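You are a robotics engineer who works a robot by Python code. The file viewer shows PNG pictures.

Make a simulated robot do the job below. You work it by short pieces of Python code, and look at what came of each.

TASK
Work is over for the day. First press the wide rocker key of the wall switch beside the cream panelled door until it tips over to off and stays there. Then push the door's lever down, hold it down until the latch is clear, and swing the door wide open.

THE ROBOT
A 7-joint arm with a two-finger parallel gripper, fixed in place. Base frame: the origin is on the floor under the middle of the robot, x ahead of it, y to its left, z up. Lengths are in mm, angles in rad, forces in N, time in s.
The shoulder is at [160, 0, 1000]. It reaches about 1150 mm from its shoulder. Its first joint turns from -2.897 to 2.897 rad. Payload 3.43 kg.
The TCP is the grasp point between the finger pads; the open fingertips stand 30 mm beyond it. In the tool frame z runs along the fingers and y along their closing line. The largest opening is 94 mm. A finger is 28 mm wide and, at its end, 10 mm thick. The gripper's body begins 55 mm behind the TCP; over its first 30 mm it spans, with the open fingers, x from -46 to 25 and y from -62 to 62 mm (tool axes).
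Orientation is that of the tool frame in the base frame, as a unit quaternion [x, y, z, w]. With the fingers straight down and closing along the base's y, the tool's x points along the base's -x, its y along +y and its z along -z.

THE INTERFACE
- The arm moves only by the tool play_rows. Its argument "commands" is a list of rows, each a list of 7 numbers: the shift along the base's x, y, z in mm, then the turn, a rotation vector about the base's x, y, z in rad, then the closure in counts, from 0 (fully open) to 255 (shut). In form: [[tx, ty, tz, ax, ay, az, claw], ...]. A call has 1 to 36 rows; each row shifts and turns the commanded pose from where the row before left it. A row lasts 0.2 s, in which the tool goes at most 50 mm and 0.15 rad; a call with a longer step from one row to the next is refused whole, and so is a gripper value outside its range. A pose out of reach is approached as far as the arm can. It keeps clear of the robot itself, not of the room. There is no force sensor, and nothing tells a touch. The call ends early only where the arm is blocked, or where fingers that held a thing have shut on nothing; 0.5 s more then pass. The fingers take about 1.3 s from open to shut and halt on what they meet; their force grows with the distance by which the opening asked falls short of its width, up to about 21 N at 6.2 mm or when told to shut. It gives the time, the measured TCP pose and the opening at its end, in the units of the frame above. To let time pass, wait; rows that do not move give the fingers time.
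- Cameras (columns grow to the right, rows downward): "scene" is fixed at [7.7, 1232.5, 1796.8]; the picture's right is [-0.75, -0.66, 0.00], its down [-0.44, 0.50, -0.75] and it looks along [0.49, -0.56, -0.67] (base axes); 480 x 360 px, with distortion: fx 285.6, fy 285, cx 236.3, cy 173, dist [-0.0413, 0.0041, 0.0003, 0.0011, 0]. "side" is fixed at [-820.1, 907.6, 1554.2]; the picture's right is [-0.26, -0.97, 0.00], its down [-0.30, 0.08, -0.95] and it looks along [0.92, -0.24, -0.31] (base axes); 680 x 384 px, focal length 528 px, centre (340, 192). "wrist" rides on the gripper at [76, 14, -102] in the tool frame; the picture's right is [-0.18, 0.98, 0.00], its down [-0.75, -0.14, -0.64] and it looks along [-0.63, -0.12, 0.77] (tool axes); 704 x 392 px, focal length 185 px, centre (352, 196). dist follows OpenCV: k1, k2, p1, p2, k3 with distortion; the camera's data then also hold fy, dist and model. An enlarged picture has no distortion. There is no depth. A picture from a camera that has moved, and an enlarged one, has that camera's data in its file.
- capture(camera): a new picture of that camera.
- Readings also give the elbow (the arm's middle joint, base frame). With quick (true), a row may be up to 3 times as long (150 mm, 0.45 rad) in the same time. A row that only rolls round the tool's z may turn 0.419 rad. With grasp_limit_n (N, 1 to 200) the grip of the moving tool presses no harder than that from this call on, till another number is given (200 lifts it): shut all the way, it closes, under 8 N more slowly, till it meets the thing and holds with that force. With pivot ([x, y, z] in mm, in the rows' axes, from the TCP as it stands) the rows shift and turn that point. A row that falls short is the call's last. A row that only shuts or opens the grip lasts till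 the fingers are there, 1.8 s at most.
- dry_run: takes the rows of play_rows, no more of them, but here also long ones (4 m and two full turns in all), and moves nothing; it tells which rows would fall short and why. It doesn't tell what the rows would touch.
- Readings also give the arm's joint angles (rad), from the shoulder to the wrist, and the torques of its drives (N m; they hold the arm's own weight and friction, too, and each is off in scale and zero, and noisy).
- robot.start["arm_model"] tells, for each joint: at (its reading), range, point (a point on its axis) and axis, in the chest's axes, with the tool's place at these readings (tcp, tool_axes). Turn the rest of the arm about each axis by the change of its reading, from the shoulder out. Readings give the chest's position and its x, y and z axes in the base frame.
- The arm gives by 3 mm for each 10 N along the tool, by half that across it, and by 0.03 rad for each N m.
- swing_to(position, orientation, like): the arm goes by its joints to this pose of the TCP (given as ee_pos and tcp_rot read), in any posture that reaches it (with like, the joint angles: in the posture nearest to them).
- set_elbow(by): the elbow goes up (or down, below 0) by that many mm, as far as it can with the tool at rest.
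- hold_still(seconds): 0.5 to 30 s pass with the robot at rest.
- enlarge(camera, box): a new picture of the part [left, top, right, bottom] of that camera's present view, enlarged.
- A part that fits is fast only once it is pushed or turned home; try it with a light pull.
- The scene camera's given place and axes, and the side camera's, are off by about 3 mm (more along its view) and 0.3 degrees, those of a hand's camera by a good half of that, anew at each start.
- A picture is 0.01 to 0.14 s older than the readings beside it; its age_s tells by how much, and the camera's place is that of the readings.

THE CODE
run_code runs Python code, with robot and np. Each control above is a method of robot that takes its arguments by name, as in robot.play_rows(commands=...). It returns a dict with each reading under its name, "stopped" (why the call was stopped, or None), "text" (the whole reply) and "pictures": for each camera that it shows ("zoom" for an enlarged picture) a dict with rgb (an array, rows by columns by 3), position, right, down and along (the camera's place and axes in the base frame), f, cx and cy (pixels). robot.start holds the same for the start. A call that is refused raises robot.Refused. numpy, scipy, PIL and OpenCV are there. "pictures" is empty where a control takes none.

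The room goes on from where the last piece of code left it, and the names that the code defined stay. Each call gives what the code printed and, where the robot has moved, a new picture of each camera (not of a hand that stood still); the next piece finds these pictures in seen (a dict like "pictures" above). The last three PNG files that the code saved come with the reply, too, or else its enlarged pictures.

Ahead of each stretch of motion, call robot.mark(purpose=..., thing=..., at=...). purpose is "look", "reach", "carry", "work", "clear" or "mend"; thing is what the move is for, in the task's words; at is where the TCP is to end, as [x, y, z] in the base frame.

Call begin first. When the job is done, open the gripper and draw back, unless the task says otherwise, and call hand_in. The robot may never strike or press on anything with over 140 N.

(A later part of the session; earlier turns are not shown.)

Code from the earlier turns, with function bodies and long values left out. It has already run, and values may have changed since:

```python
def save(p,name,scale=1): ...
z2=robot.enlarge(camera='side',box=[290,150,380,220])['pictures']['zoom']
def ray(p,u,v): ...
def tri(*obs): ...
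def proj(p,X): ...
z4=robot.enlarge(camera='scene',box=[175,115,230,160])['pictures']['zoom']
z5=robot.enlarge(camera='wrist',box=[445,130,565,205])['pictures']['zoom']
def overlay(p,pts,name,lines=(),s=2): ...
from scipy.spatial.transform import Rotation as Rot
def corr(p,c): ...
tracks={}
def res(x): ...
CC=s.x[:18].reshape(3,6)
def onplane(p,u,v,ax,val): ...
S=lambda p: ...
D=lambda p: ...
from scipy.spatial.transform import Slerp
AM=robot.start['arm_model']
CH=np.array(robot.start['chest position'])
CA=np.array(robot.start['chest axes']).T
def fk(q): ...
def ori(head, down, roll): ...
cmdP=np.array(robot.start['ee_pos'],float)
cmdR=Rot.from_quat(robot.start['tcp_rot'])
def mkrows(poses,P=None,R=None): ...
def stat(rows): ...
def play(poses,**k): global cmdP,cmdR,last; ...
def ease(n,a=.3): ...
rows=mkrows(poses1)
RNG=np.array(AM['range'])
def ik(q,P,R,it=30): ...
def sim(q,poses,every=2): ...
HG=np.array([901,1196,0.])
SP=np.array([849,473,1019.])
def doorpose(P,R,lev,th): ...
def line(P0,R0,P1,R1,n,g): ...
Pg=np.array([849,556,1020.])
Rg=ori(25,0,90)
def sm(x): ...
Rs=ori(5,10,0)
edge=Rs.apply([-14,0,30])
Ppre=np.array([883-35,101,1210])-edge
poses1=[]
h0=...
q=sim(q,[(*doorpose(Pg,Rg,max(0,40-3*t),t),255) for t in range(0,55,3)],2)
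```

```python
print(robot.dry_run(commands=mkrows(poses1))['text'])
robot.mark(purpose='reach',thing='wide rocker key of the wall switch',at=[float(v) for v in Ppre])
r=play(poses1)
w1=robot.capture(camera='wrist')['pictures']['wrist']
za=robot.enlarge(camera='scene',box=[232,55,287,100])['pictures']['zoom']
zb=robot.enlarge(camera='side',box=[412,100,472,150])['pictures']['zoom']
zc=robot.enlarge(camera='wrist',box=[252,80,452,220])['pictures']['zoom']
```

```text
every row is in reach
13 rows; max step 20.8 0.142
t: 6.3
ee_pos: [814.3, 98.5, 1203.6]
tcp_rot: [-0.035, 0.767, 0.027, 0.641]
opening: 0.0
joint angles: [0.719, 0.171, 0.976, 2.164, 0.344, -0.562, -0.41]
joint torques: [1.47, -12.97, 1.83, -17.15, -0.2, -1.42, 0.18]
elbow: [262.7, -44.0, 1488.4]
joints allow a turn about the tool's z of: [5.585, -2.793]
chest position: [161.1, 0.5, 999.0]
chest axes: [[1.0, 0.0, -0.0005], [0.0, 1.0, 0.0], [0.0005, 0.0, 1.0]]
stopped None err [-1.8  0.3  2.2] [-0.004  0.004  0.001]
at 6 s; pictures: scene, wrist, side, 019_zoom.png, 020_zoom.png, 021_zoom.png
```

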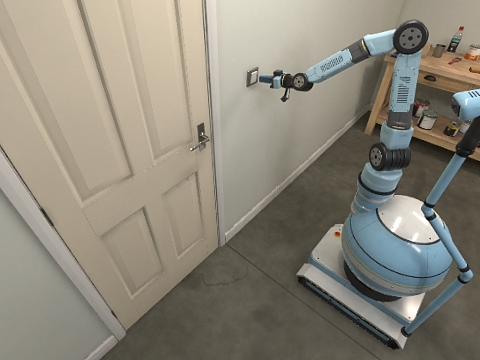

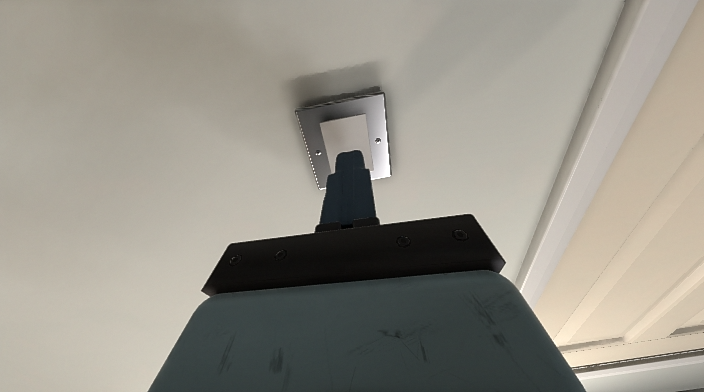

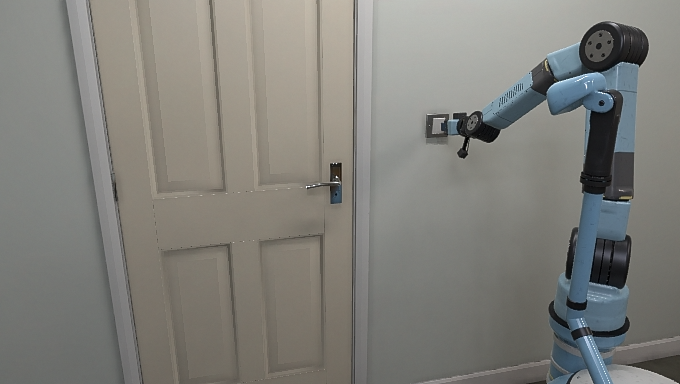

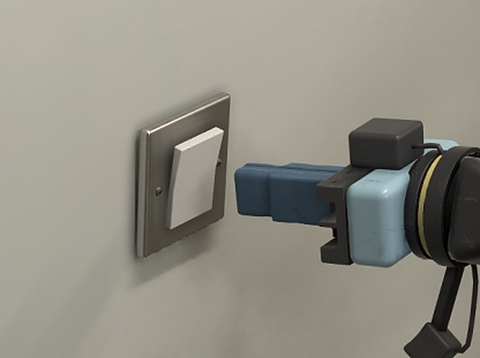

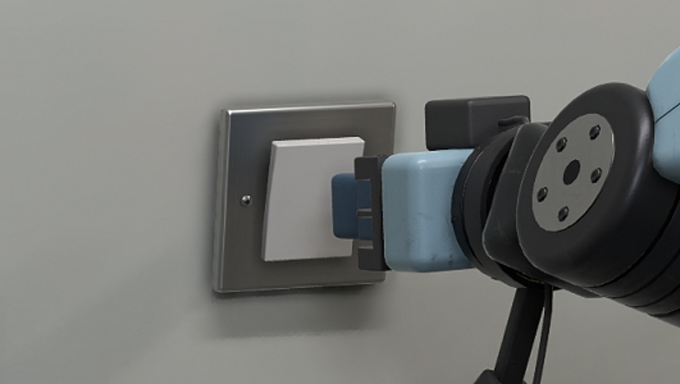

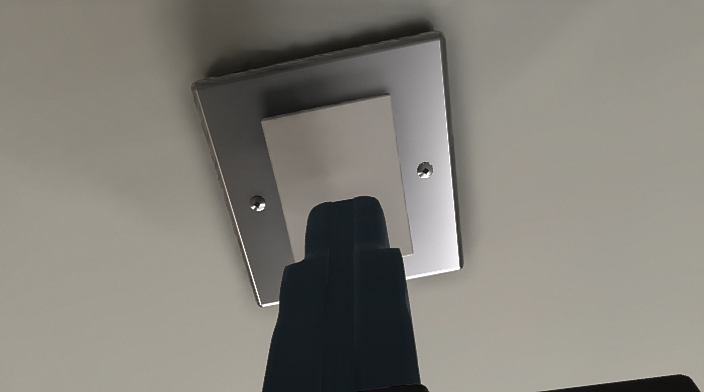

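```python
Wc=zc
for n,c in [('screwL',(425,170)),('screwR',(257.5,203.5)),('keyBL',(390,95)),('keyBR',(261.5,121)),('keyTL',(413,254))]:
    t=tracks[n];print(n,tri((D(t[0][1]),*t[0][2]),(S(t[1][1]),*t[1][2]),(Wc,*c)), onplane(Wc,*c,0,tri((D(t[0][1]),*t[0][2]),(S(t[1][1]),*t[1][2]))[0][0]))
Rm=Rot.from_quat(r['tcp_rot']);Pm=np.array(r['ee_pos'])
pts=[Pm+Rm.apply([a,b,30]) for a in(-14,14) for b in(-10,10)];print(np.round(pts,1))
overlay(S(za),pts,'a.png');overlay(D(zb),pts,'b.png');overlay(zc,pts,'c.png')
print(fk(r['joint angles'])[0])
```

```text
screwL (array([ 890.2,  131.3, 1193.3]), [1.1, 1.1, 2.0]) [ 891.7  130.7 1195.4]
screwR (array([ 890. ,   69. , 1193.5]), [1.1, 1.1, 2.1]) [ 891.5   67.5 1195.6]
keyBL (array([ 886.6,  121.9, 1165.7]), [1.1, 0.8, 1.9]) [ 887.2  121.1 1167.4]
keyBR (array([ 886.9,   77.9, 1165.8]), [1.3, 0.6, 1.8]) [ 888.2   76.9 1167.5]
keyTL (array([ 880.3,  122.4, 1220.3]), [1.2, 1.5, 2.5]) [ 882.3  121.3 1223.4]
[[ 847.1   91.4 1212.1]
 [ 845.3  111.3 1212. ]
 [ 842.1   90.9 1184.5]
 [ 840.4  110.8 1184.5]]
[ 814.60200713   99.14534635 1205.85779373]
at 6 s; pictures: a.png, b.png, c.png
```

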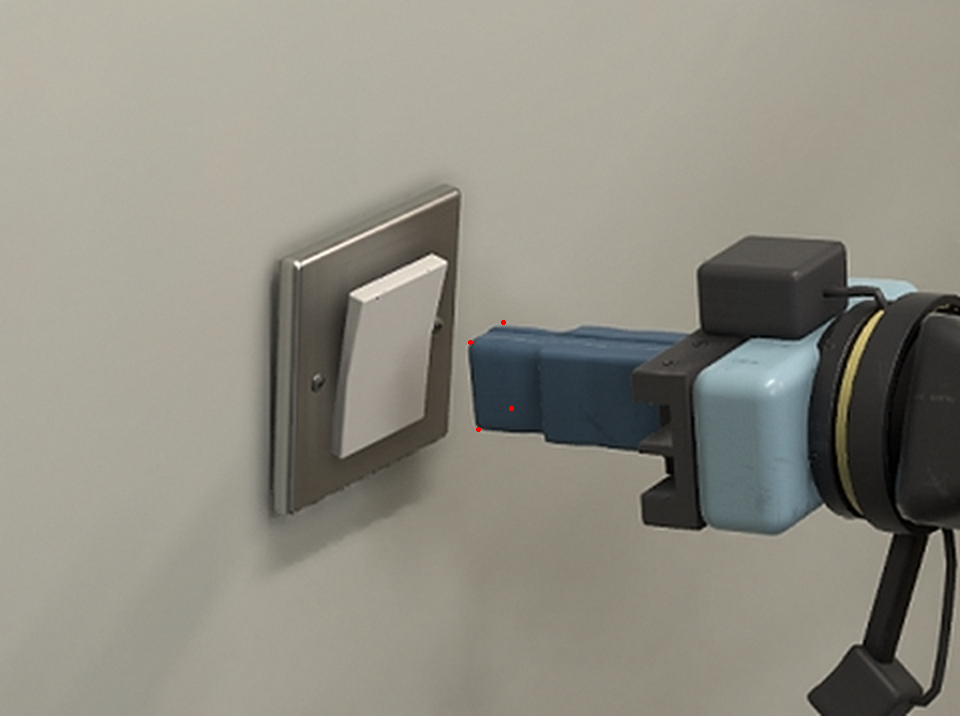

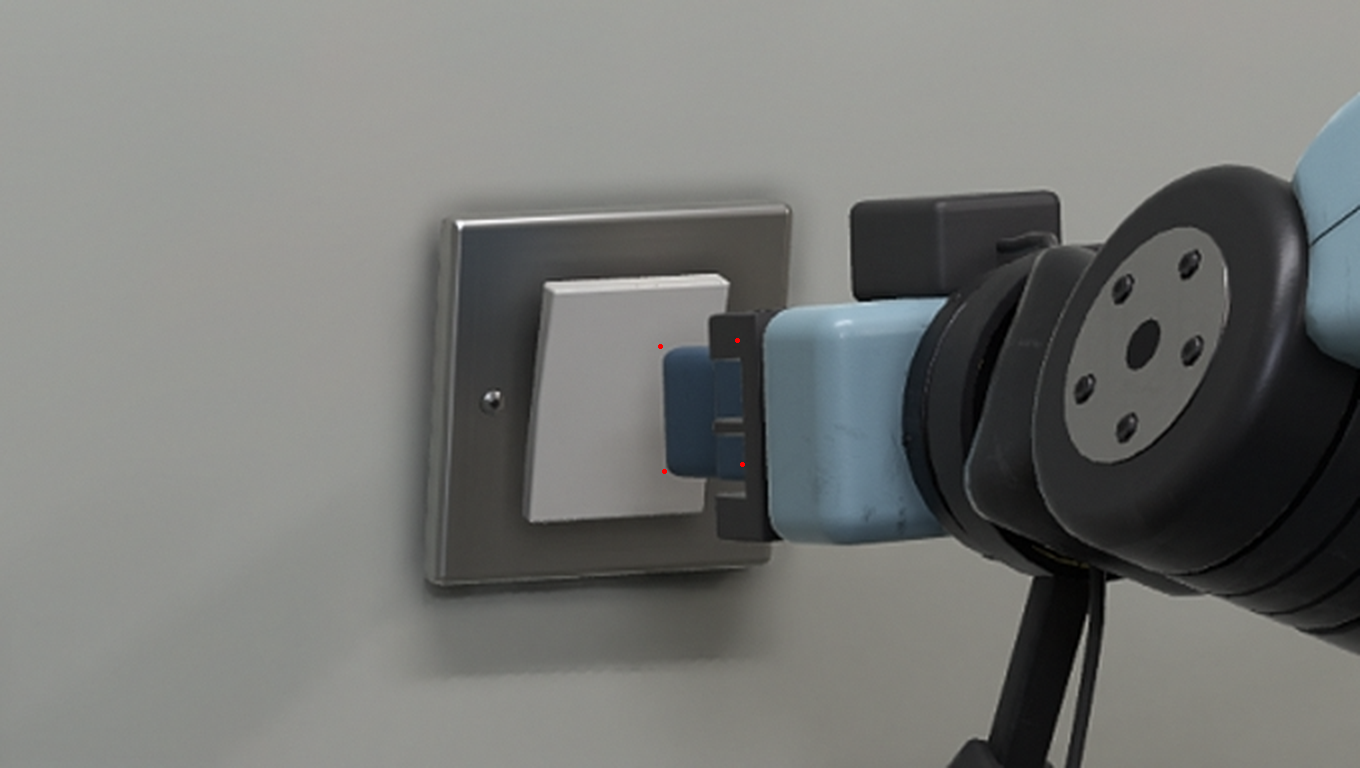

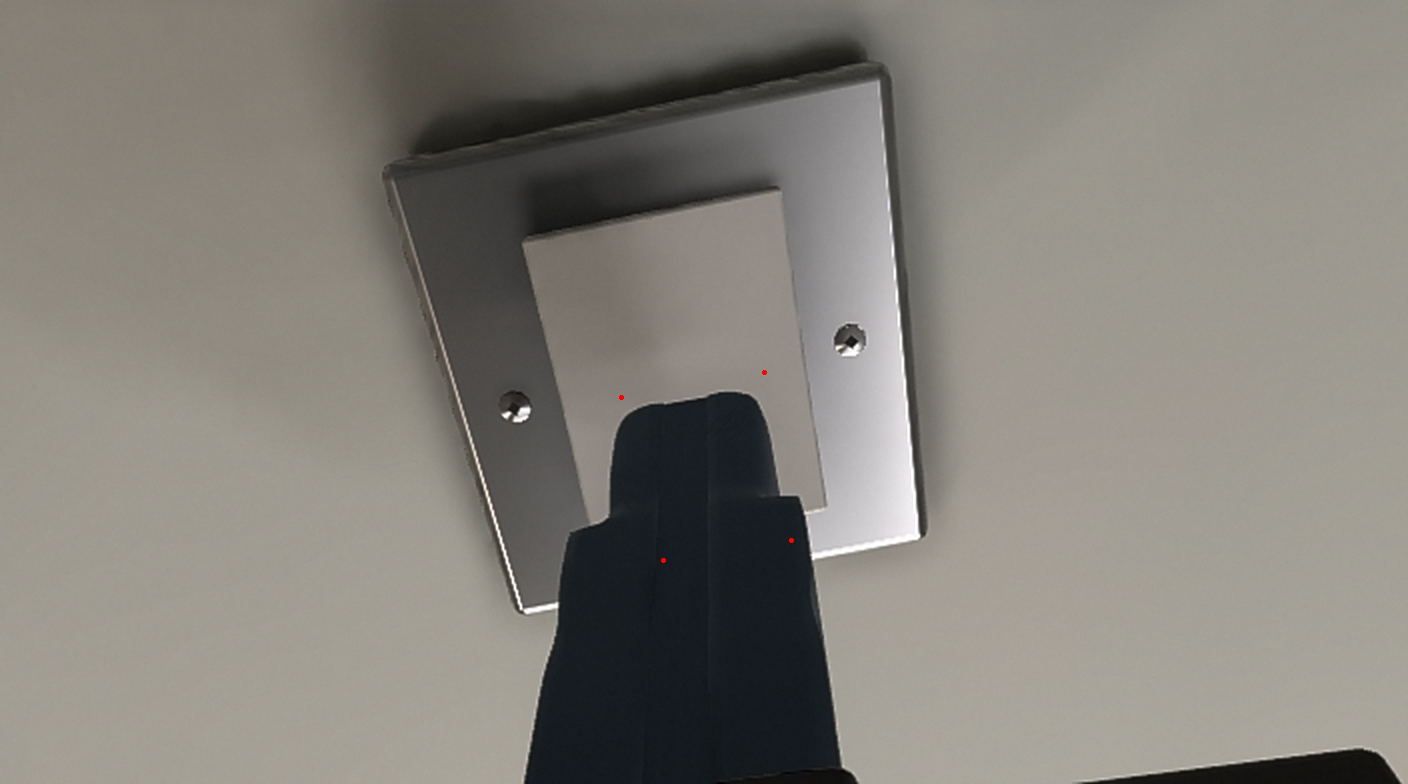

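```python
P0=cmdP.copy()
robot.mark(purpose='work',thing='wide rocker key of the wall switch',at=[float(v) for v in P0+[43,0,1]])
r=play([(P0+[d,0,min(1,d/30)],Rs,255) for d in (10,22,31,36,39,41.5,43)])
za=robot.enlarge(camera='scene',box=[227,55,277,100])['pictures']['zoom']
zb=robot.enlarge(camera='side',box=[407,100,467,150])['pictures']['zoom']
zc=robot.enlarge(camera='wrist',box=[232,60,472,230])['pictures']['zoom']
```

```text
7 rows; max step 12.0 0.0
t: 7.8
ee_pos: [851.5, 96.8, 1202.4]
tcp_rot: [-0.036, 0.766, 0.028, 0.641]
opening: 0.0
joint angles: [0.641, 0.26, 0.92, 2.077, 0.389, -0.56, -0.515]
joint torques: [2.16, -13.75, 0.56, -23.77, -0.53, -2.27, 0.19]
elbow: [303.1, -63.8, 1474.1]
joints allow a turn about the tool's z of: [5.585, -2.793]
chest position: [160.9, 0.0, 999.5]
chest axes: [[1.0, 0.0, 0.0004], [0.0, 1.0, 0.0], [-0.0004, 0.0, 1.0]]
stopped None err [-7.6 -1.4 -0. ] [-0.003  0.003  0.004]
at 8 s; pictures: scene, wrist, side, 024_zoom.png, 025_zoom.png, 026_zoom.png
```

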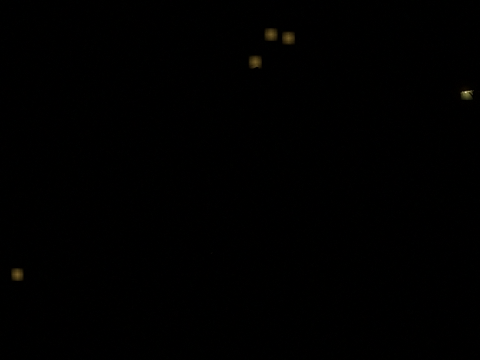

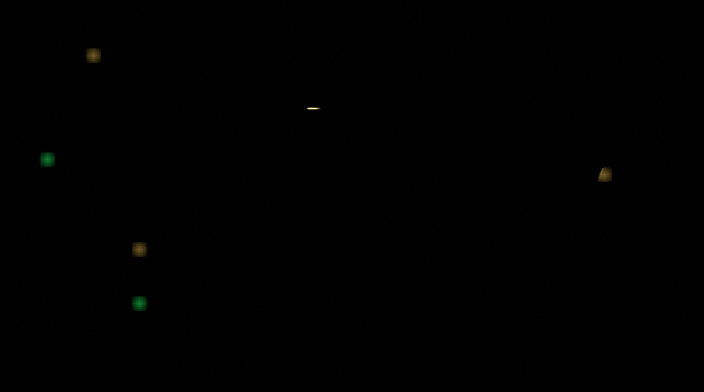

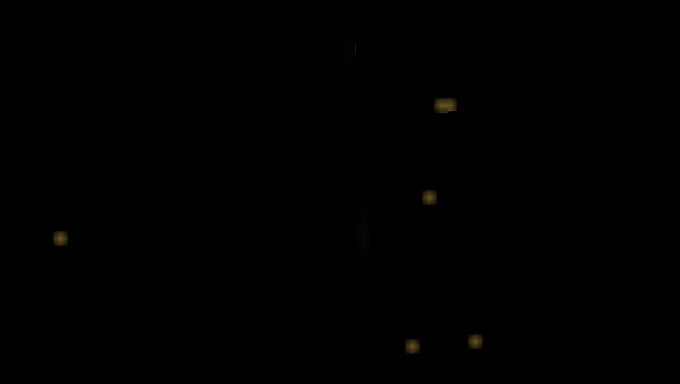

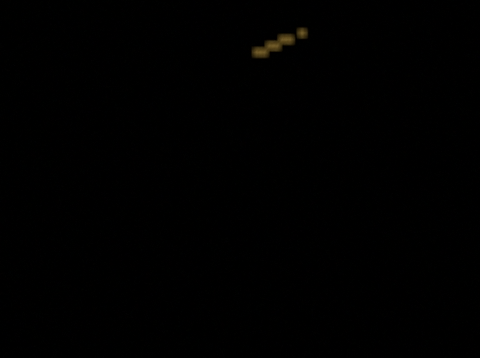

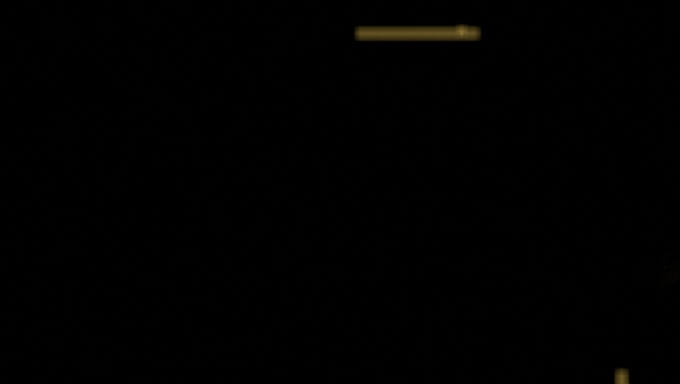

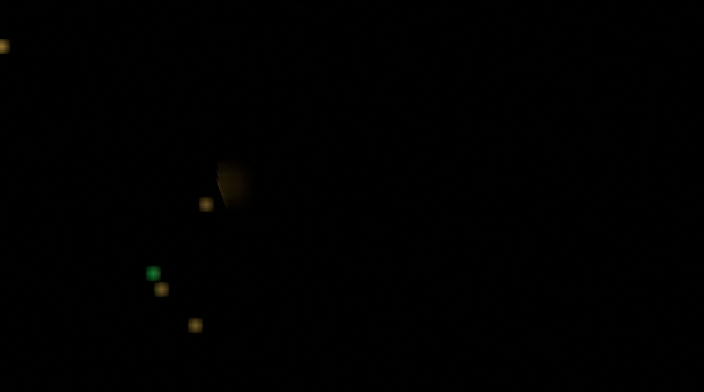

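```python
for k,p in seen.items(): print(k,p['rgb'].mean(),np.percentile(p['rgb'],[50,90,99]))
save(z2,'a.png',2);save(z4,'b.png',3);save(z5,'c.png',2)
```

```text
scene 0.47150077160493825 [0. 1. 2.]
wrist 0.4298167420377242 [0. 1. 2.]
side 0.43919909109477123 [0. 1. 2.]
at 8 s; pictures: a.png, b.png, c.png
```

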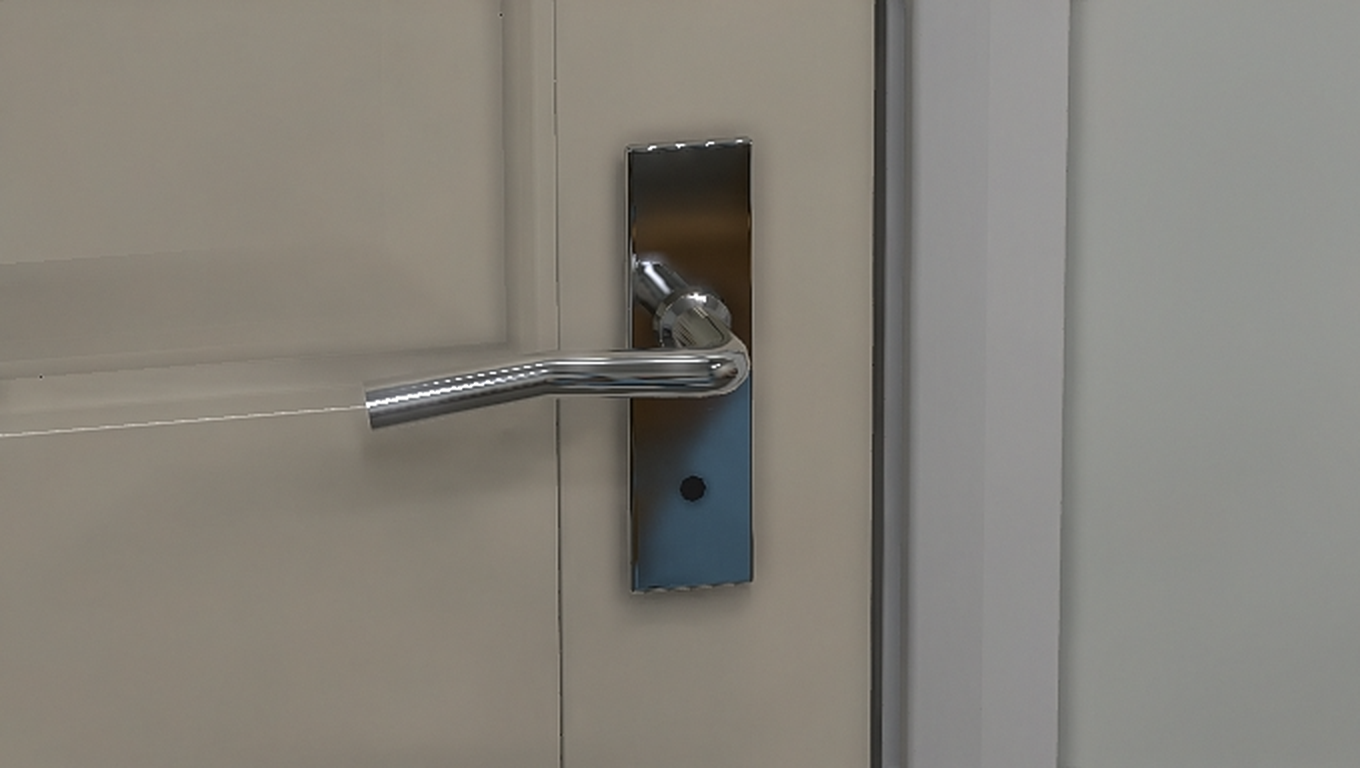

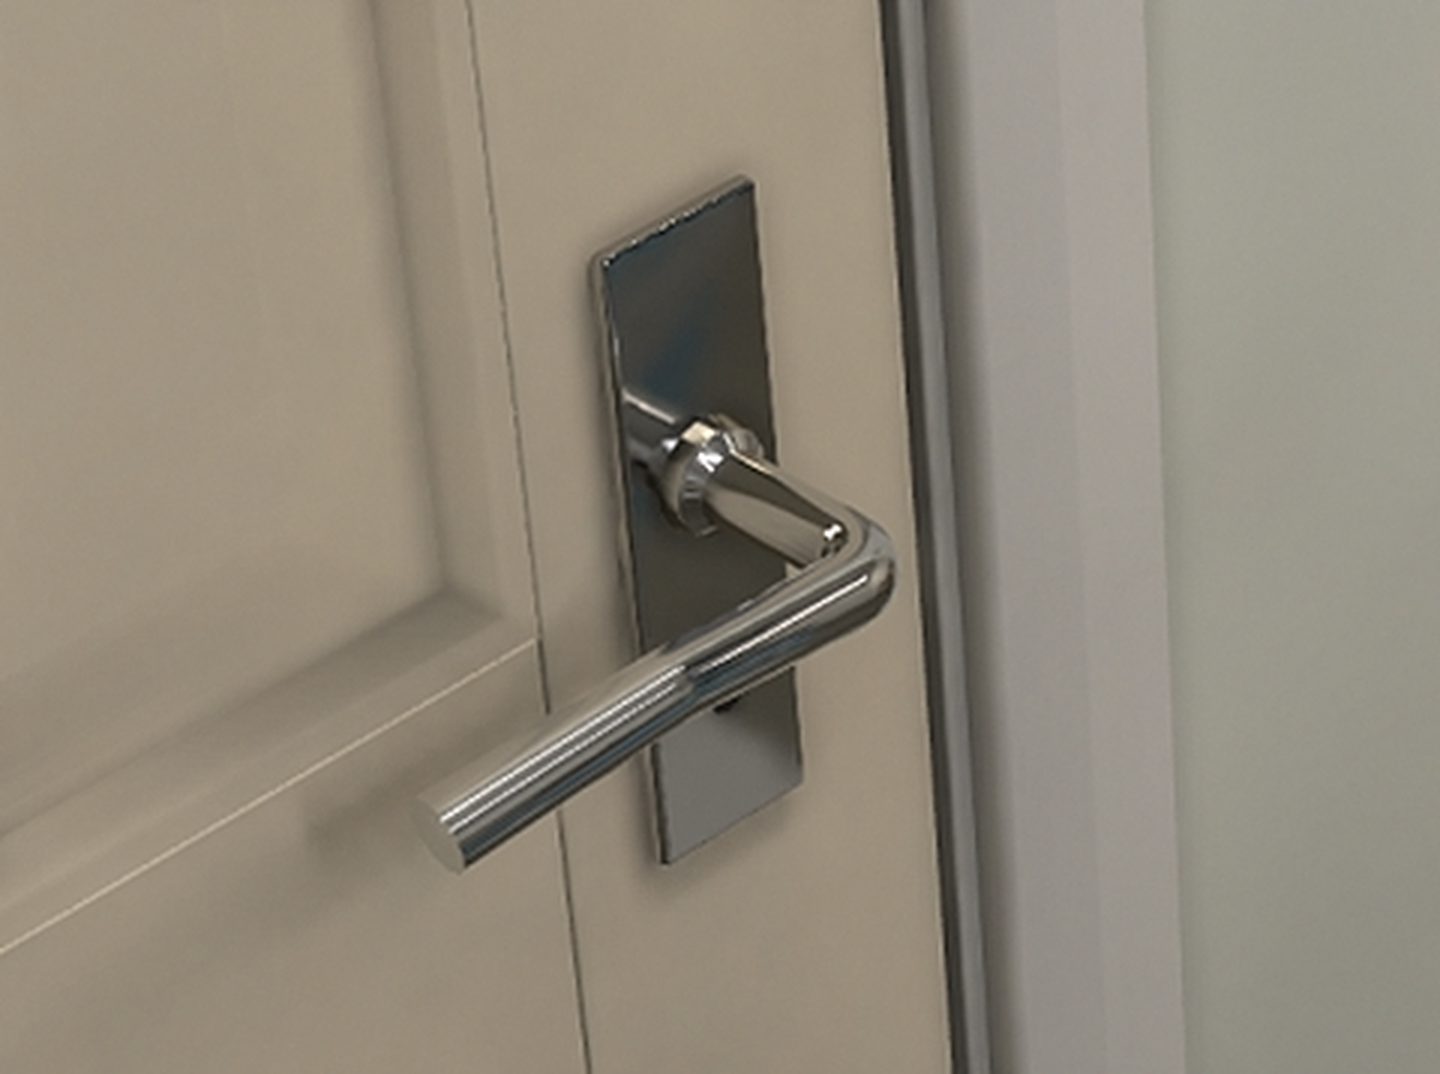

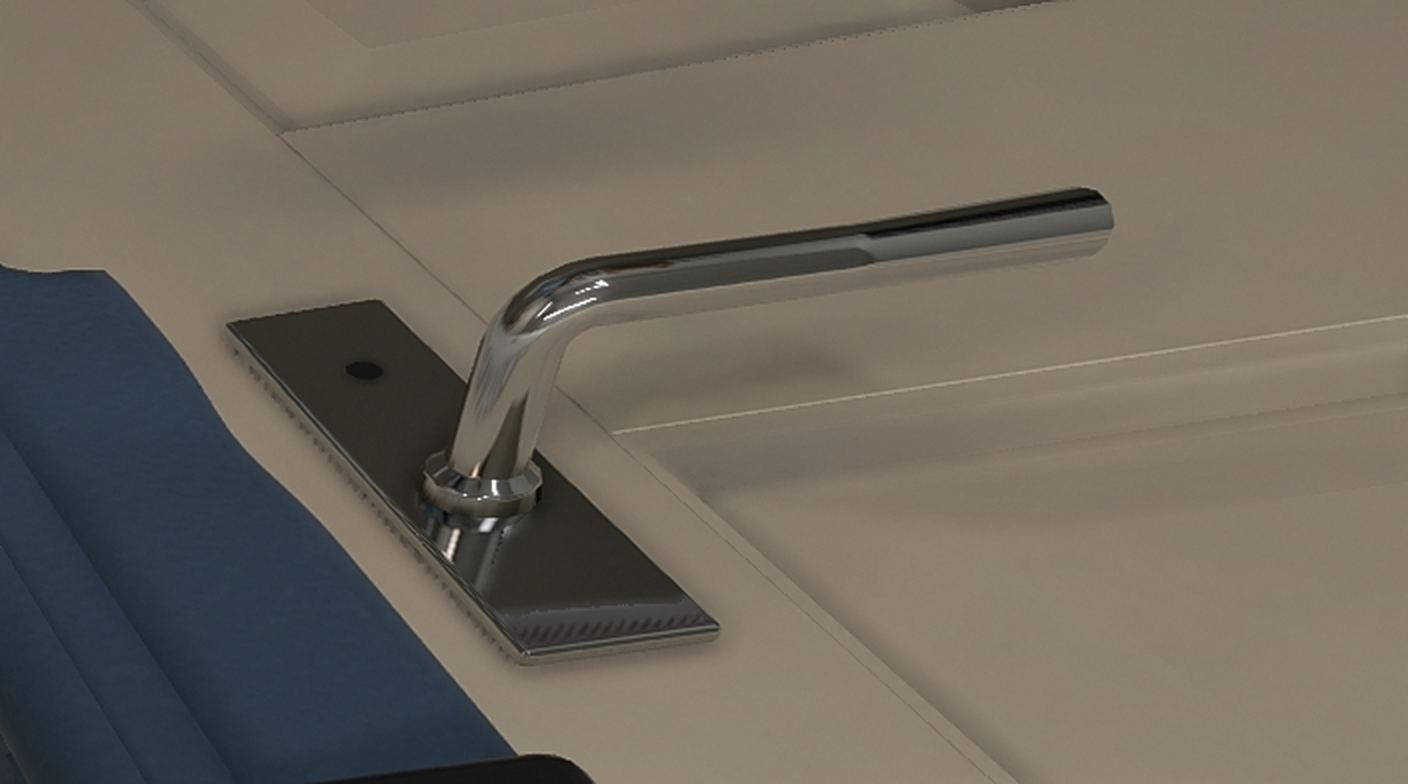

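```python
Wz=corr(z5,CC[2])
print('kink',tri((D(z2),276,186.5),(S(z4),229,224.5),(Wz,434,128)))
print('tip',tri((D(z2),184.5,204.5),(S(z4),147,278),(Wz,546,110)))
print('collar',tri((D(z2),347,162),(S(z4),240,160),(Wz,241,237)))
print('rail joint on door face',tri((S(z4),179.3,213),(Wz,305,216.5)))
HG=np.array([899.5,1196,0.]);SP=np.array([847,473,1019.5])
Pg=np.array([847,558,1020.]);Rg=Rot.from_euler('x',-3,degrees=True)*ori(30,0,90)
Pa=Pg-Rg.apply([0,0,65])
def bez(C,n,a=.3):
    C=np.array(C,float);t=np.linspace(0,1,400)
    from scipy.special import comb
    m=len(C)-1;B=sum(comb(m,i)*((1-t)**(m-i)*t**i)[:,None]*C[i] for i in range(m+1))
    L=np.r_[0,np.cumsum(np.linalg.norm(np.diff(B,axis=0),axis=1))];L/=L[-1]
    ss=ease(n,a);return [np.array([np.interp(s,L,B[:,k]) for k in range(3)]) for s in ss],ss
pp,ss=bez([cmdP,cmdP+[-130,0,0],Pa+[-70,-130,10],Pa],17)
sl=Slerp([0,1],Rot.concatenate([cmdR,Rg]))
poses2=[(p,sl(float(np.clip((s-.04)/.96,0,1))),255-175*sm((s-.12)/.5)) for p,s in zip(pp,ss)]
rows=mkrows(poses2);stat(rows);print(np.round(pp))
more=[(Pg,Rg,80)]+[(*doorpose(Pg,Rg,l,0),255) for l in (15,30,45)]+[(*doorpose(Pg,Rg,l,t),255) for l,t in((40,4),(20,10),(0,16),(0,22),(0,28),(0,34),(0,38),(0,42),(0,46),(0,50),(0,54),(0,58))]
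print(robot.dry_run(commands=mkrows(poses2+more))['text'])
```

```text
kink (array([ 842.3,  532.6, 1026.5]), [2.2, 1.0, 2.1])
tip (array([ 850.7,  588.9, 1015.7]), [1.2, 0.4, 0.9])
collar (array([ 896. ,  473. , 1018.9]), [0.9, 0.6, 0.5])
rail joint on door face (array([906.1, 516.3, 997. ]), [0.1, 0.1])
17 rows; max step 39.2 0.12
[[ 853.   98. 1202.]
 [ 836.  102. 1200.]
 [ 813.  114. 1194.]
 [ 791.  136. 1181.]
 [ 773.  167. 1165.]
 [ 762.  200. 1148.]
 [ 754.  234. 1130.]
 [ 749.  269. 1113.]
 [ 747.  304. 1096.]
 [ 748.  340. 1080.]
 [ 750.  376. 1065.]
 [ 755.  412. 1051.]
 [ 762.  448. 1039.]
 [ 771.  480. 1030.]
 [ 781.  505. 1024.]
 [ 788.  520. 1022.]
 [ 791.  526. 1022.]]
would fall short: row 33 (row 33: joint 6 at its end (1 is at the shoulder); short by 47.0 mm and 0.07 rad; no clear posture reaches the last pose from here)
at 8 s; pictures: scene, wrist, side
```

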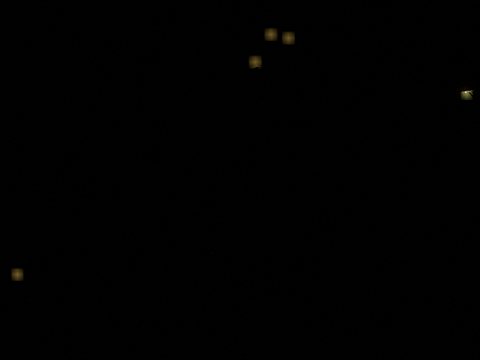

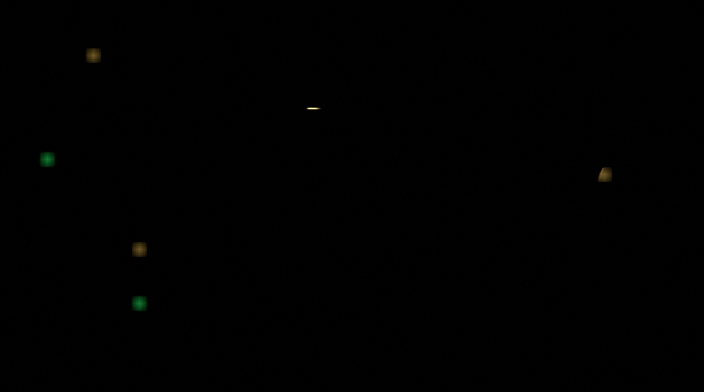

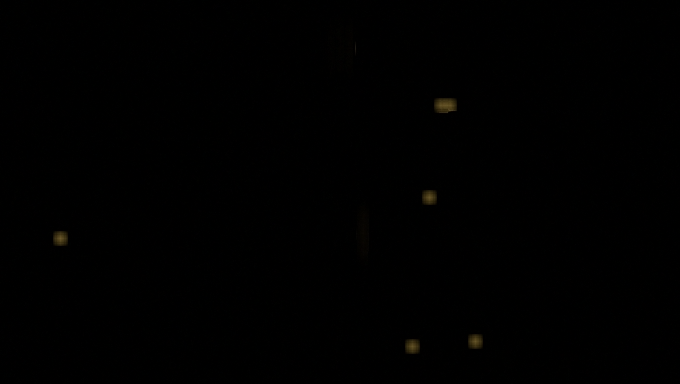

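```python
Pg=np.array([846.5,558,1021.]);Rg=Rot.from_euler('x',-6,degrees=True)*ori(30,0,90)
Pa=Pg-Rg.apply([0,0,65])
pp,ss=bez([cmdP,cmdP+[-130,0,0],Pa+[-70,-130,10],Pa],17)
sl=Slerp([0,1],Rot.concatenate([cmdR,Rg]))
poses2=[(p,sl(float(np.clip((s-.04)/.96,0,1))),255-195*sm((s-.12)/.5)) for p,s in zip(pp,ss)]
robot.mark(purpose='reach',thing="door's lever",at=[float(v) for v in Pg])
r=play(poses2)
```

```text
17 rows; max step 39.1 0.116
t: 11.6
ee_pos: [788.8, 526.3, 1025.9]
tcp_rot: [0.337, 0.643, 0.579, 0.371]
opening: 71.6
joint angles: [0.038, 1.066, 1.192, 1.895, 0.251, -1.162, 0.414]
joint torques: [1.67, -31.79, 16.74, -9.28, -1.2, -0.94, 0.22]
elbow: [604.1, 20.8, 1226.5]
joints allow a turn about the tool's z of: [3.665, -6.283]
chest position: [161.0, 1.3, 998.8]
chest axes: [[1.0, 0.0, -0.0008], [0.0, 1.0, -0.0001], [0.0008, 0.0001, 1.0]]
stopped None err [-1.4  0.6  1.5] [ 0.002  0.003 -0.003]
at 12 s; pictures: scene, wrist, side
```

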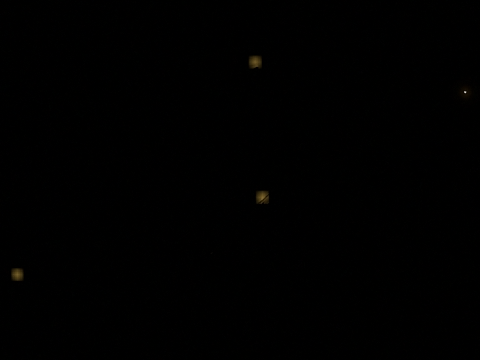

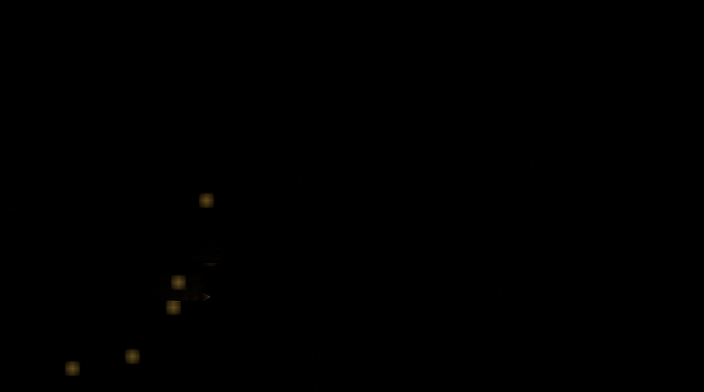

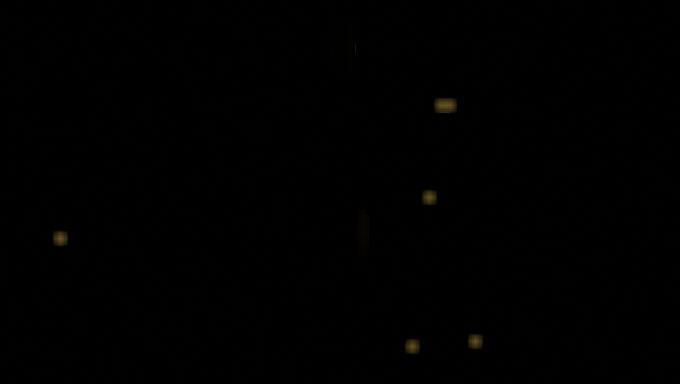

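```python
free0=r
r=play(line(cmdP,cmdR,Pg+[1,0,0],Rg,4,60)+[(Pg+[1,0,0],Rg,255)])
```

```text
5 rows; max step 21.0 0.0
t: 13.9
ee_pos: [845.7, 556.3, 1020.1]
tcp_rot: [0.335, 0.645, 0.579, 0.369]
opening: 20.4
joint angles: [-0.017, 1.119, 1.161, 1.71, 0.236, -1.042, 0.38]
joint torques: [0.67, -36.01, 19.35, -11.14, -1.77, -0.73, 0.18]
elbow: [616.5, 49.1, 1199.0]
joints allow a turn about the tool's z of: [3.84, -6.283]
chest position: [161.0, 1.2, 998.8]
chest axes: [[1.0, 0.0, -0.0008], [0.0, 1.0, 0.0], [0.0008, 0.0, 1.0]]
stopped None err [-1.8 -1.7 -0.9] [-0.     0.005  0.003]
at 14 s; pictures: scene, wrist, side
```

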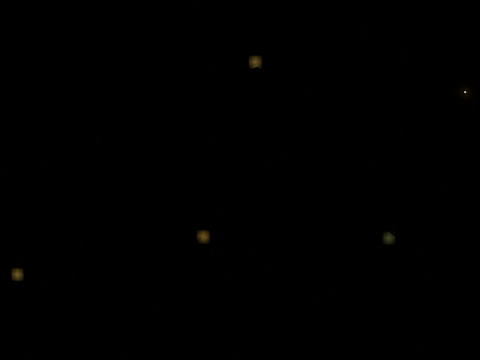

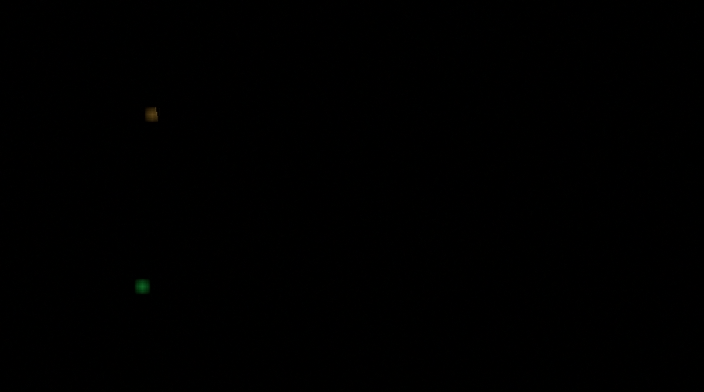

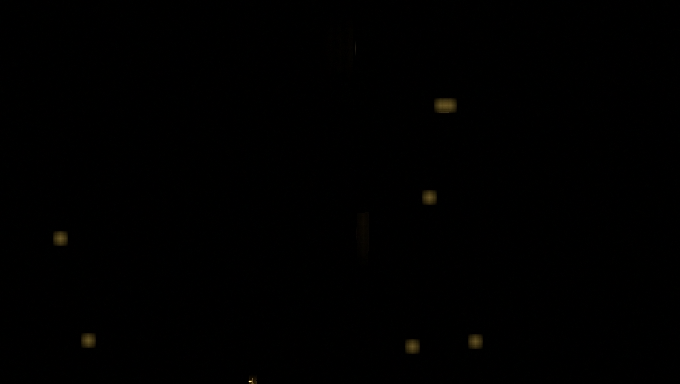

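```python
from scipy.optimize import nnls
def frames(q):
    R=np.eye(3);t=np.zeros(3);pts=[];axs=[]
    for i in range(7):
        p=np.array(AM['point'][i]);a=np.array(AM['axis'][i]);a=a/np.linalg.norm(a)
        pts.append(R@p+t);axs.append(R@a)
        Ri=Rot.from_rotvec(a*(q[i]-AM['at'][i])).as_matrix();t=t+R@(p-Ri@p);R=R@Ri
    return np.array(pts)/1000,np.array(axs),(R@np.array(AM['tcp'])+t)/1000
def greg(q):
    p,a,T=frames(q);M=[(p[2],2),(p[3],3),(p[4],4),(p[5],5),((p[6]+T)/2,7)]
    return np.array([[ (a[i]@np.cross(c-p[i],[0,0,9.81]) if i<n else 0) for c,n in M] for i in range(7)])
FREE=[(robot.start['joint angles'],robot.start['joint torques']),([0.719,0.171,0.976,2.164,0.344,-0.562,-0.41],[1.47,-12.97,1.83,-17.15,-0.2,-1.42,0.18]),(free0['joint angles'],free0['joint torques'])]
def fitg():
    global gm,g0
    A=np.vstack([np.c_[greg(q),np.eye(7)] for q,t in FREE]+[np.c_[np.zeros((7,5)),np.eye(7)*.5]]);b=np.concatenate([t for q,t in FREE]+[np.zeros(7)])
    x=np.linalg.lstsq(A,b,rcond=None)[0];gm=x[:5];g0=x[5:];print(x.round(2),np.abs(A@x-b).max().round(2))
fitg()
def force(r):
    q=r['joint angles'];p,a,T=frames(q);d=np.array(r['joint torques'])-greg(q)@gm-g0
    Jt=np.array([np.r_[np.cross(a[i],T-p[i]),a[i]] for i in range(7)]);w=np.array([1,1,1,1,4,4,4.])
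    A=np.vstack([Jt*w[:,None],np.c_[np.zeros((3,3)),np.eye(3)*1.5]])
    return np.linalg.lstsq(A,np.r_[d*w,0,0,0],rcond=None)[0].round(1) # what the tool exerts
print('switch',force({'joint angles':[0.641,0.26,0.92,2.077,0.389,-0.56,-0.515],'joint torques':[2.16,-13.75,0.56,-23.77,-0.53,-2.27,0.19]}),'now',force(r))
PG=cmdP.copy();RG=cmdR
robot.mark(purpose='work',thing="door's lever",at=[float(v) for v in doorpose(PG,RG,40,0)[0]])
r=play([(*doorpose(PG,RG,30*s,0),255) for s in ease(7)]);print(force(r))
```

```text
[ 20.72 -10.22  10.64  -0.49   1.13   1.34   3.    -0.23   0.06   0.04
  -0.14   0.18] 1.5
switch [20.7  0.6  0.2 -0.  -0.   0. ] now [ 2.7  4.1  2.8  0.1  0.  -0. ]
7 rows; max step 8.1 0.096
t: 15.8
ee_pos: [845.8, 548.5, 979.4]
tcp_rot: [0.227, 0.773, 0.392, 0.444]
opening: 20.2
joint angles: [-0.122, 0.976, 0.96, 1.689, 0.595, -0.923, -0.072]
joint torques: [2.43, -33.06, 11.19, -10.6, -0.15, -0.93, 0.16]
elbow: [578.1, 88.8, 1258.3]
joints allow a turn about the tool's z of: [4.363, -6.283]
chest position: [160.9, 1.3, 998.8]
chest axes: [[1.0, 0.0, -0.0007], [0.0, 1.0, -0.0001], [0.0007, 0.0001, 1.0]]
stopped None err [-1.7  1.1  1.1] [-0.002  0.004  0.001]
[-1.6 -2.4 -3.3 -0.1  0.  -0.2]
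at 16 s; pictures: scene, wrist, side
```

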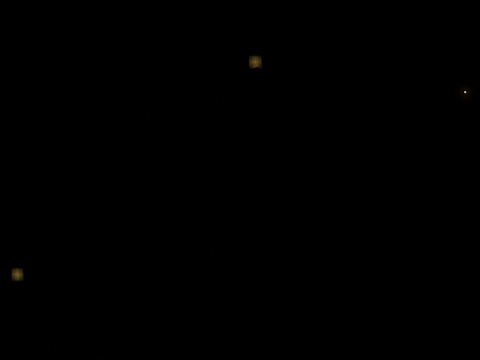

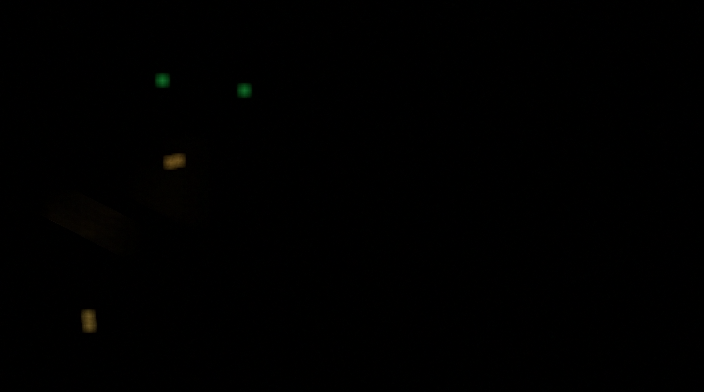

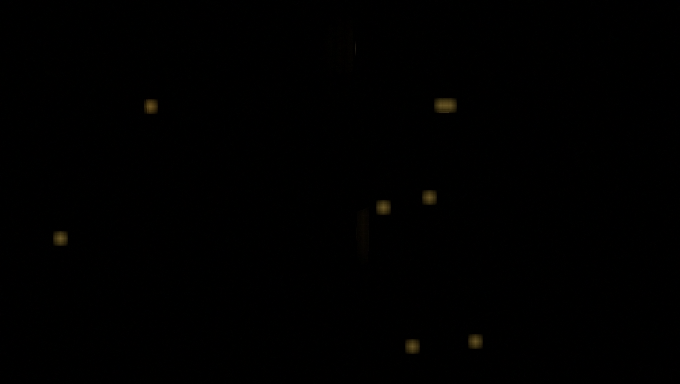

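```python
lev=30
while lev<54:
    r=play([(*doorpose(PG,RG,lev+d,0),255) for d in (4,8)]);lev+=8
    F=force(r);t=np.array([0,-np.sin(np.radians(lev)),-np.cos(np.radians(lev))]);print('LEV',lev,F,'tangential',F[:3]@t,'lag',(cmdP-r['ee_pos'])@t)
    if F[:3]@t>11 or r['stopped'] or (cmdP-r['ee_pos'])@t>3.5 or abs(r['opening']-20.2)>2: break
```

```text
2 rows; max step 5.9 0.07
t: 16.6
ee_pos: [846.1, 541.8, 970.2]
tcp_rot: [0.195, 0.798, 0.339, 0.458]
opening: 20.2
joint angles: [-0.157, 0.944, 0.902, 1.682, 0.691, -0.904, -0.202]
joint torques: [3.4, -32.38, 9.18, -10.87, 0.11, -1.18, 0.26]
elbow: [570.0, 96.6, 1271.1]
joints allow a turn about the tool's z of: [4.363, -6.283]
chest position: [160.8, 1.4, 998.8]
chest axes: [[1.0, 0.0, -0.0006], [0.0, 1.0, -0.0002], [0.0006, 0.0002, 1.0]]
stopped None err [-1.4  0.9  1.8] [0.001 0.004 0.003]
LEV 38 [-1.3 -3.7 -4.5  0.  -0.1 -0.3] tangential 5.8239958499351845 lag 2.008579349593918
2 rows; max step 5.9 0.07
t: 17.3
ee_pos: [845.5, 535.9, 964.5]
tcp_rot: [0.16, 0.818, 0.288, 0.471]
opening: 20.7
joint angles: [-0.185, 0.922, 0.862, 1.674, 0.782, -0.897, -0.344]
joint torques: [8.68, -24.67, -1.43, -6.74, 2.36, -2.19, 0.18]
elbow: [560.1, 109.1, 1280.8]
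joints allow a turn about the tool's z of: [4.538, -6.283]
chest position: [160.5, 1.4, 998.9]
chest axes: [[1.0, 0.0, -0.0003], [0.0, 1.0, -0.0002], [0.0003, 0.0002, 1.0]]
stopped None err [-2.   2.8  5.1] [ 0.008 -0.001  0.011]
LEV 46 [ -1.8 -13.2 -15.9  -0.2  -0.5  -0.6] tangential 20.54035345476825 lag 5.54026306605631
at 17 s; pictures: scene, wrist, side
```

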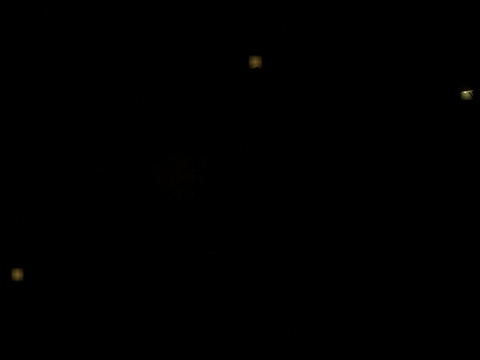

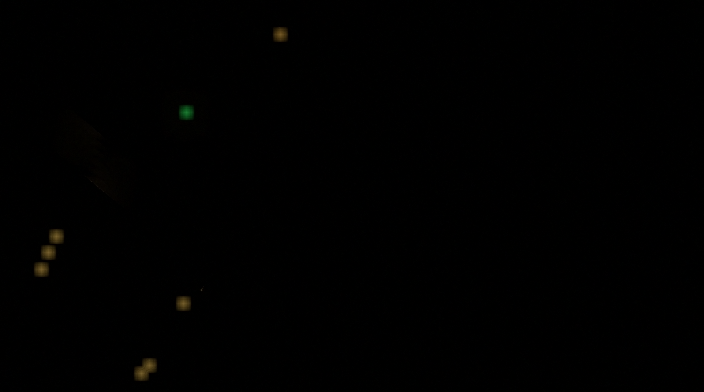

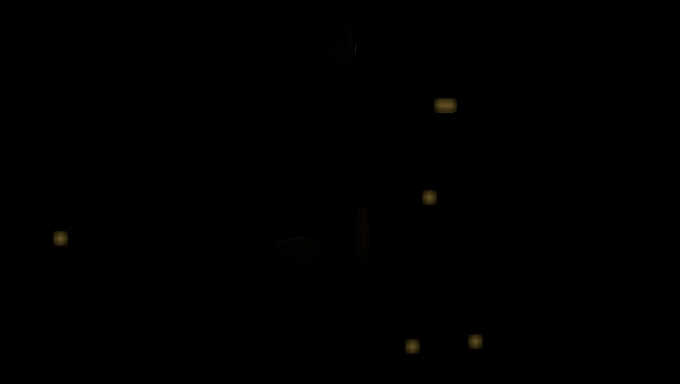

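```python
robot.mark(purpose='work',thing="cream panelled door",at=[float(v) for v in doorpose(PG,RG,0,45)[0]])
r=play([(*doorpose(PG,RG,45,t),255) for t in (.2,.55,1.0)]);F=force(r);print('F',F)
if F[0]>-14 and not r['stopped']:
    r=play([(*doorpose(PG,RG,45,1+5*s),255) for s in ease(6)]);F=force(r);print('F',F)
```

```text
3 rows; max step 5.2 0.018
t: 18.3
ee_pos: [833.4, 538.0, 965.7]
tcp_rot: [0.171, 0.815, 0.285, 0.475]
opening: 20.6
joint angles: [-0.195, 0.913, 0.864, 1.696, 0.792, -0.935, -0.321]
joint torques: [6.36, -26.49, 2.72, -8.34, 1.26, -1.18, 0.2]
elbow: [560.8, 111.8, 1282.1]
joints allow a turn about the tool's z of: [4.538, -6.283]
chest position: [160.5, 1.3, 998.9]
chest axes: [[1.0, 0.0, -0.0003], [0.0, 1.0, -0.0001], [0.0003, 0.0001, 1.0]]
stopped None err [-2.6  2.8  5.2] [-0.003 -0.004  0.004]
F [  0.4  -7.7 -12.7   0.   -0.3  -0.1]
6 rows; max step 12.3 0.019
t: 19.8
ee_pos: [777.4, 546.9, 965.7]
tcp_rot: [0.207, 0.807, 0.264, 0.487]
opening: 20.6
joint angles: [-0.257, 0.887, 0.88, 1.77, 0.878, -1.103, -0.265]
joint torques: [5.39, -26.59, 3.76, -6.66, 1.51, -1.42, 0.19]
elbow: [542.3, 135.4, 1292.1]
joints allow a turn about the tool's z of: [4.363, -6.283]
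chest position: [160.7, 1.4, 998.9]
chest axes: [[1.0, 0.0, -0.0004], [0.0, 1.0, -0.0002], [0.0004, 0.0002, 1.0]]
stopped None err [-1.2  3.7  5.2] [-0.003 -0.003  0.003]
F [ -3.6 -10.5 -11.    0.   -0.4  -0. ]
at 20 s; pictures: scene, wrist, side
```

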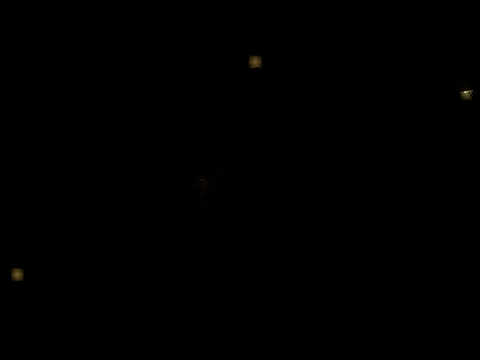

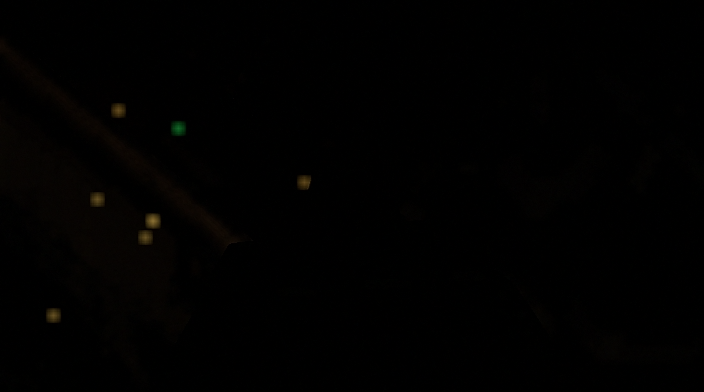

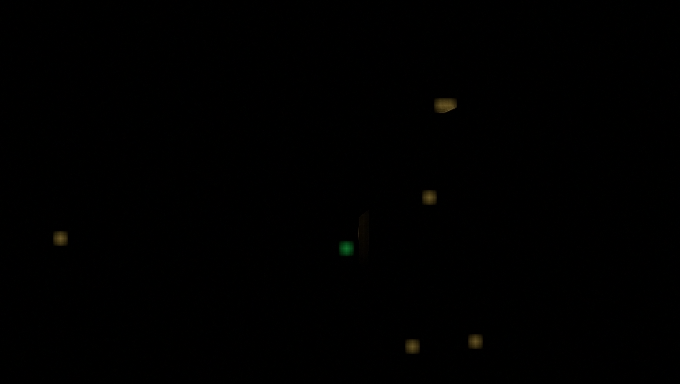

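```python
def todoor(X,th): return Rot.from_euler('z',th,degrees=True).apply(np.array(X)-HG)
def boxd(X,lo,hi): return np.linalg.norm(np.maximum(0,np.maximum(np.array(lo)-X,X-np.array(hi))),axis=-1)
def clear(q,th):
    T,R,p=fk(q);out=[]
    for a,b in((p[1],p[3]),(p[3],p[4]),(p[4],p[5])):
        X=todoor(np.linspace(a,b,20),th)
        out.append(min(boxd(X,[0,-782,0],[50,0,2100]).min(),boxd(X,[-62,-735,1005],[115,-600,1035]).min()))
    return np.round(out)
q=np.array(r['joint angles'])
for t in range(8,55,2):
    P,R=doorpose(PG,RG,45*(1-sm((t-6)/14)),t);q,e=ik(q,P,R)
    if t%4==0: print(t,q.round(2),round(e,1),fk(q)[2][3].round(),clear(q,t))
```

```text
8 [-0.28  0.89  0.89  1.8   0.88 -1.17 -0.19] 0.0 [ 541.  144. 1292.] [374. 264. 166.]
12 [-0.31  0.91  0.94  1.84  0.8  -1.32  0.1 ] 0.0 [ 538.  160. 1287.] [336. 230. 161.]
16 [-0.37  0.94  0.99  1.85  0.7  -1.52  0.4 ] 0.0 [ 535.  183. 1276.] [301. 195. 153.]
20 [-0.45  0.96  1.01  1.84  0.71 -1.69  0.53] 0.0 [ 525.  215. 1267.] [268. 162. 143.]
24 [-0.54  0.99  1.01  1.79  0.78 -1.8   0.53] 0.0 [ 510.  250. 1257.] [240. 133. 123.]
28 [-0.63  1.02  1.02  1.73  0.84 -1.91  0.52] 0.0 [ 491.  287. 1243.] [213. 108.  99.]
32 [-0.73  1.05  1.02  1.63  0.89 -2.    0.5 ] 0.0 [ 468.  323. 1228.] [193.  89.  78.]
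36 [-0.88  1.03  0.9   1.52  1.02 -2.01  0.53] 0.2 [ 417.  361. 1232.] [184.  82.  73.]
40 [-1.03  1.04  0.77  1.37  1.15 -2.01  0.53] 0.2 [ 364.  396. 1228.] [183.  83.  73.]
44 [-1.18  1.06  0.64  1.2   1.26 -2.01  0.49] 0.3 [ 311.  428. 1212.] [189.  88.  76.]
48 [-1.32  1.13  0.5   0.97  1.35 -2.01  0.41] 0.6 [ 257.  457. 1179.] [202.  98.  82.]
52 [-1.46  1.26  0.34  0.62  1.43 -2.01  0.24] 2.1 [ 201.  486. 1114.] [221. 114.  89.]
at 20 s; pictures: none, as the robot has not moved
```

```python
poses3=[(*doorpose(PG,RG,45*(1-sm((t-6)/22)),t),255) for t in 6+40*ease(22,.25)]
d=robot.dry_run(commands=mkrows(poses3));print(d['text'])
if 'every row' in d['text']:
    r=play(poses3);print(force(r),clear(r['joint angles'],46))
```

```text
every row is in reach
22 rows; max step 27.3 0.124
t: 24.6
ee_pos: [403.1, 790.7, 1020.9]
tcp_rot: [0.56, 0.463, 0.39, 0.566]
opening: 20.5
joint angles: [-1.396, 1.031, 0.25, 1.093, 1.559, -1.85, 0.482]
joint torques: [1.69, -46.72, 0.91, -19.67, -2.59, -1.6, 0.1]
elbow: [226.7, 444.8, 1219.9]
joints allow a turn about the tool's z of: [2.443, -3.491]
chest position: [160.6, 1.5, 998.9]
chest axes: [[1.0, 0.0, -0.0005], [0.0, 1.0, -0.0003], [0.0005, 0.0003, 1.0]]
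stopped None err [-1.3  0.5 -0.1] [0.004 0.002 0.005]
[ 0.8  4.   3.9 -0.3 -0.6 -0.5] [225. 128. 115.]
at 25 s; pictures: scene, wrist, side
```

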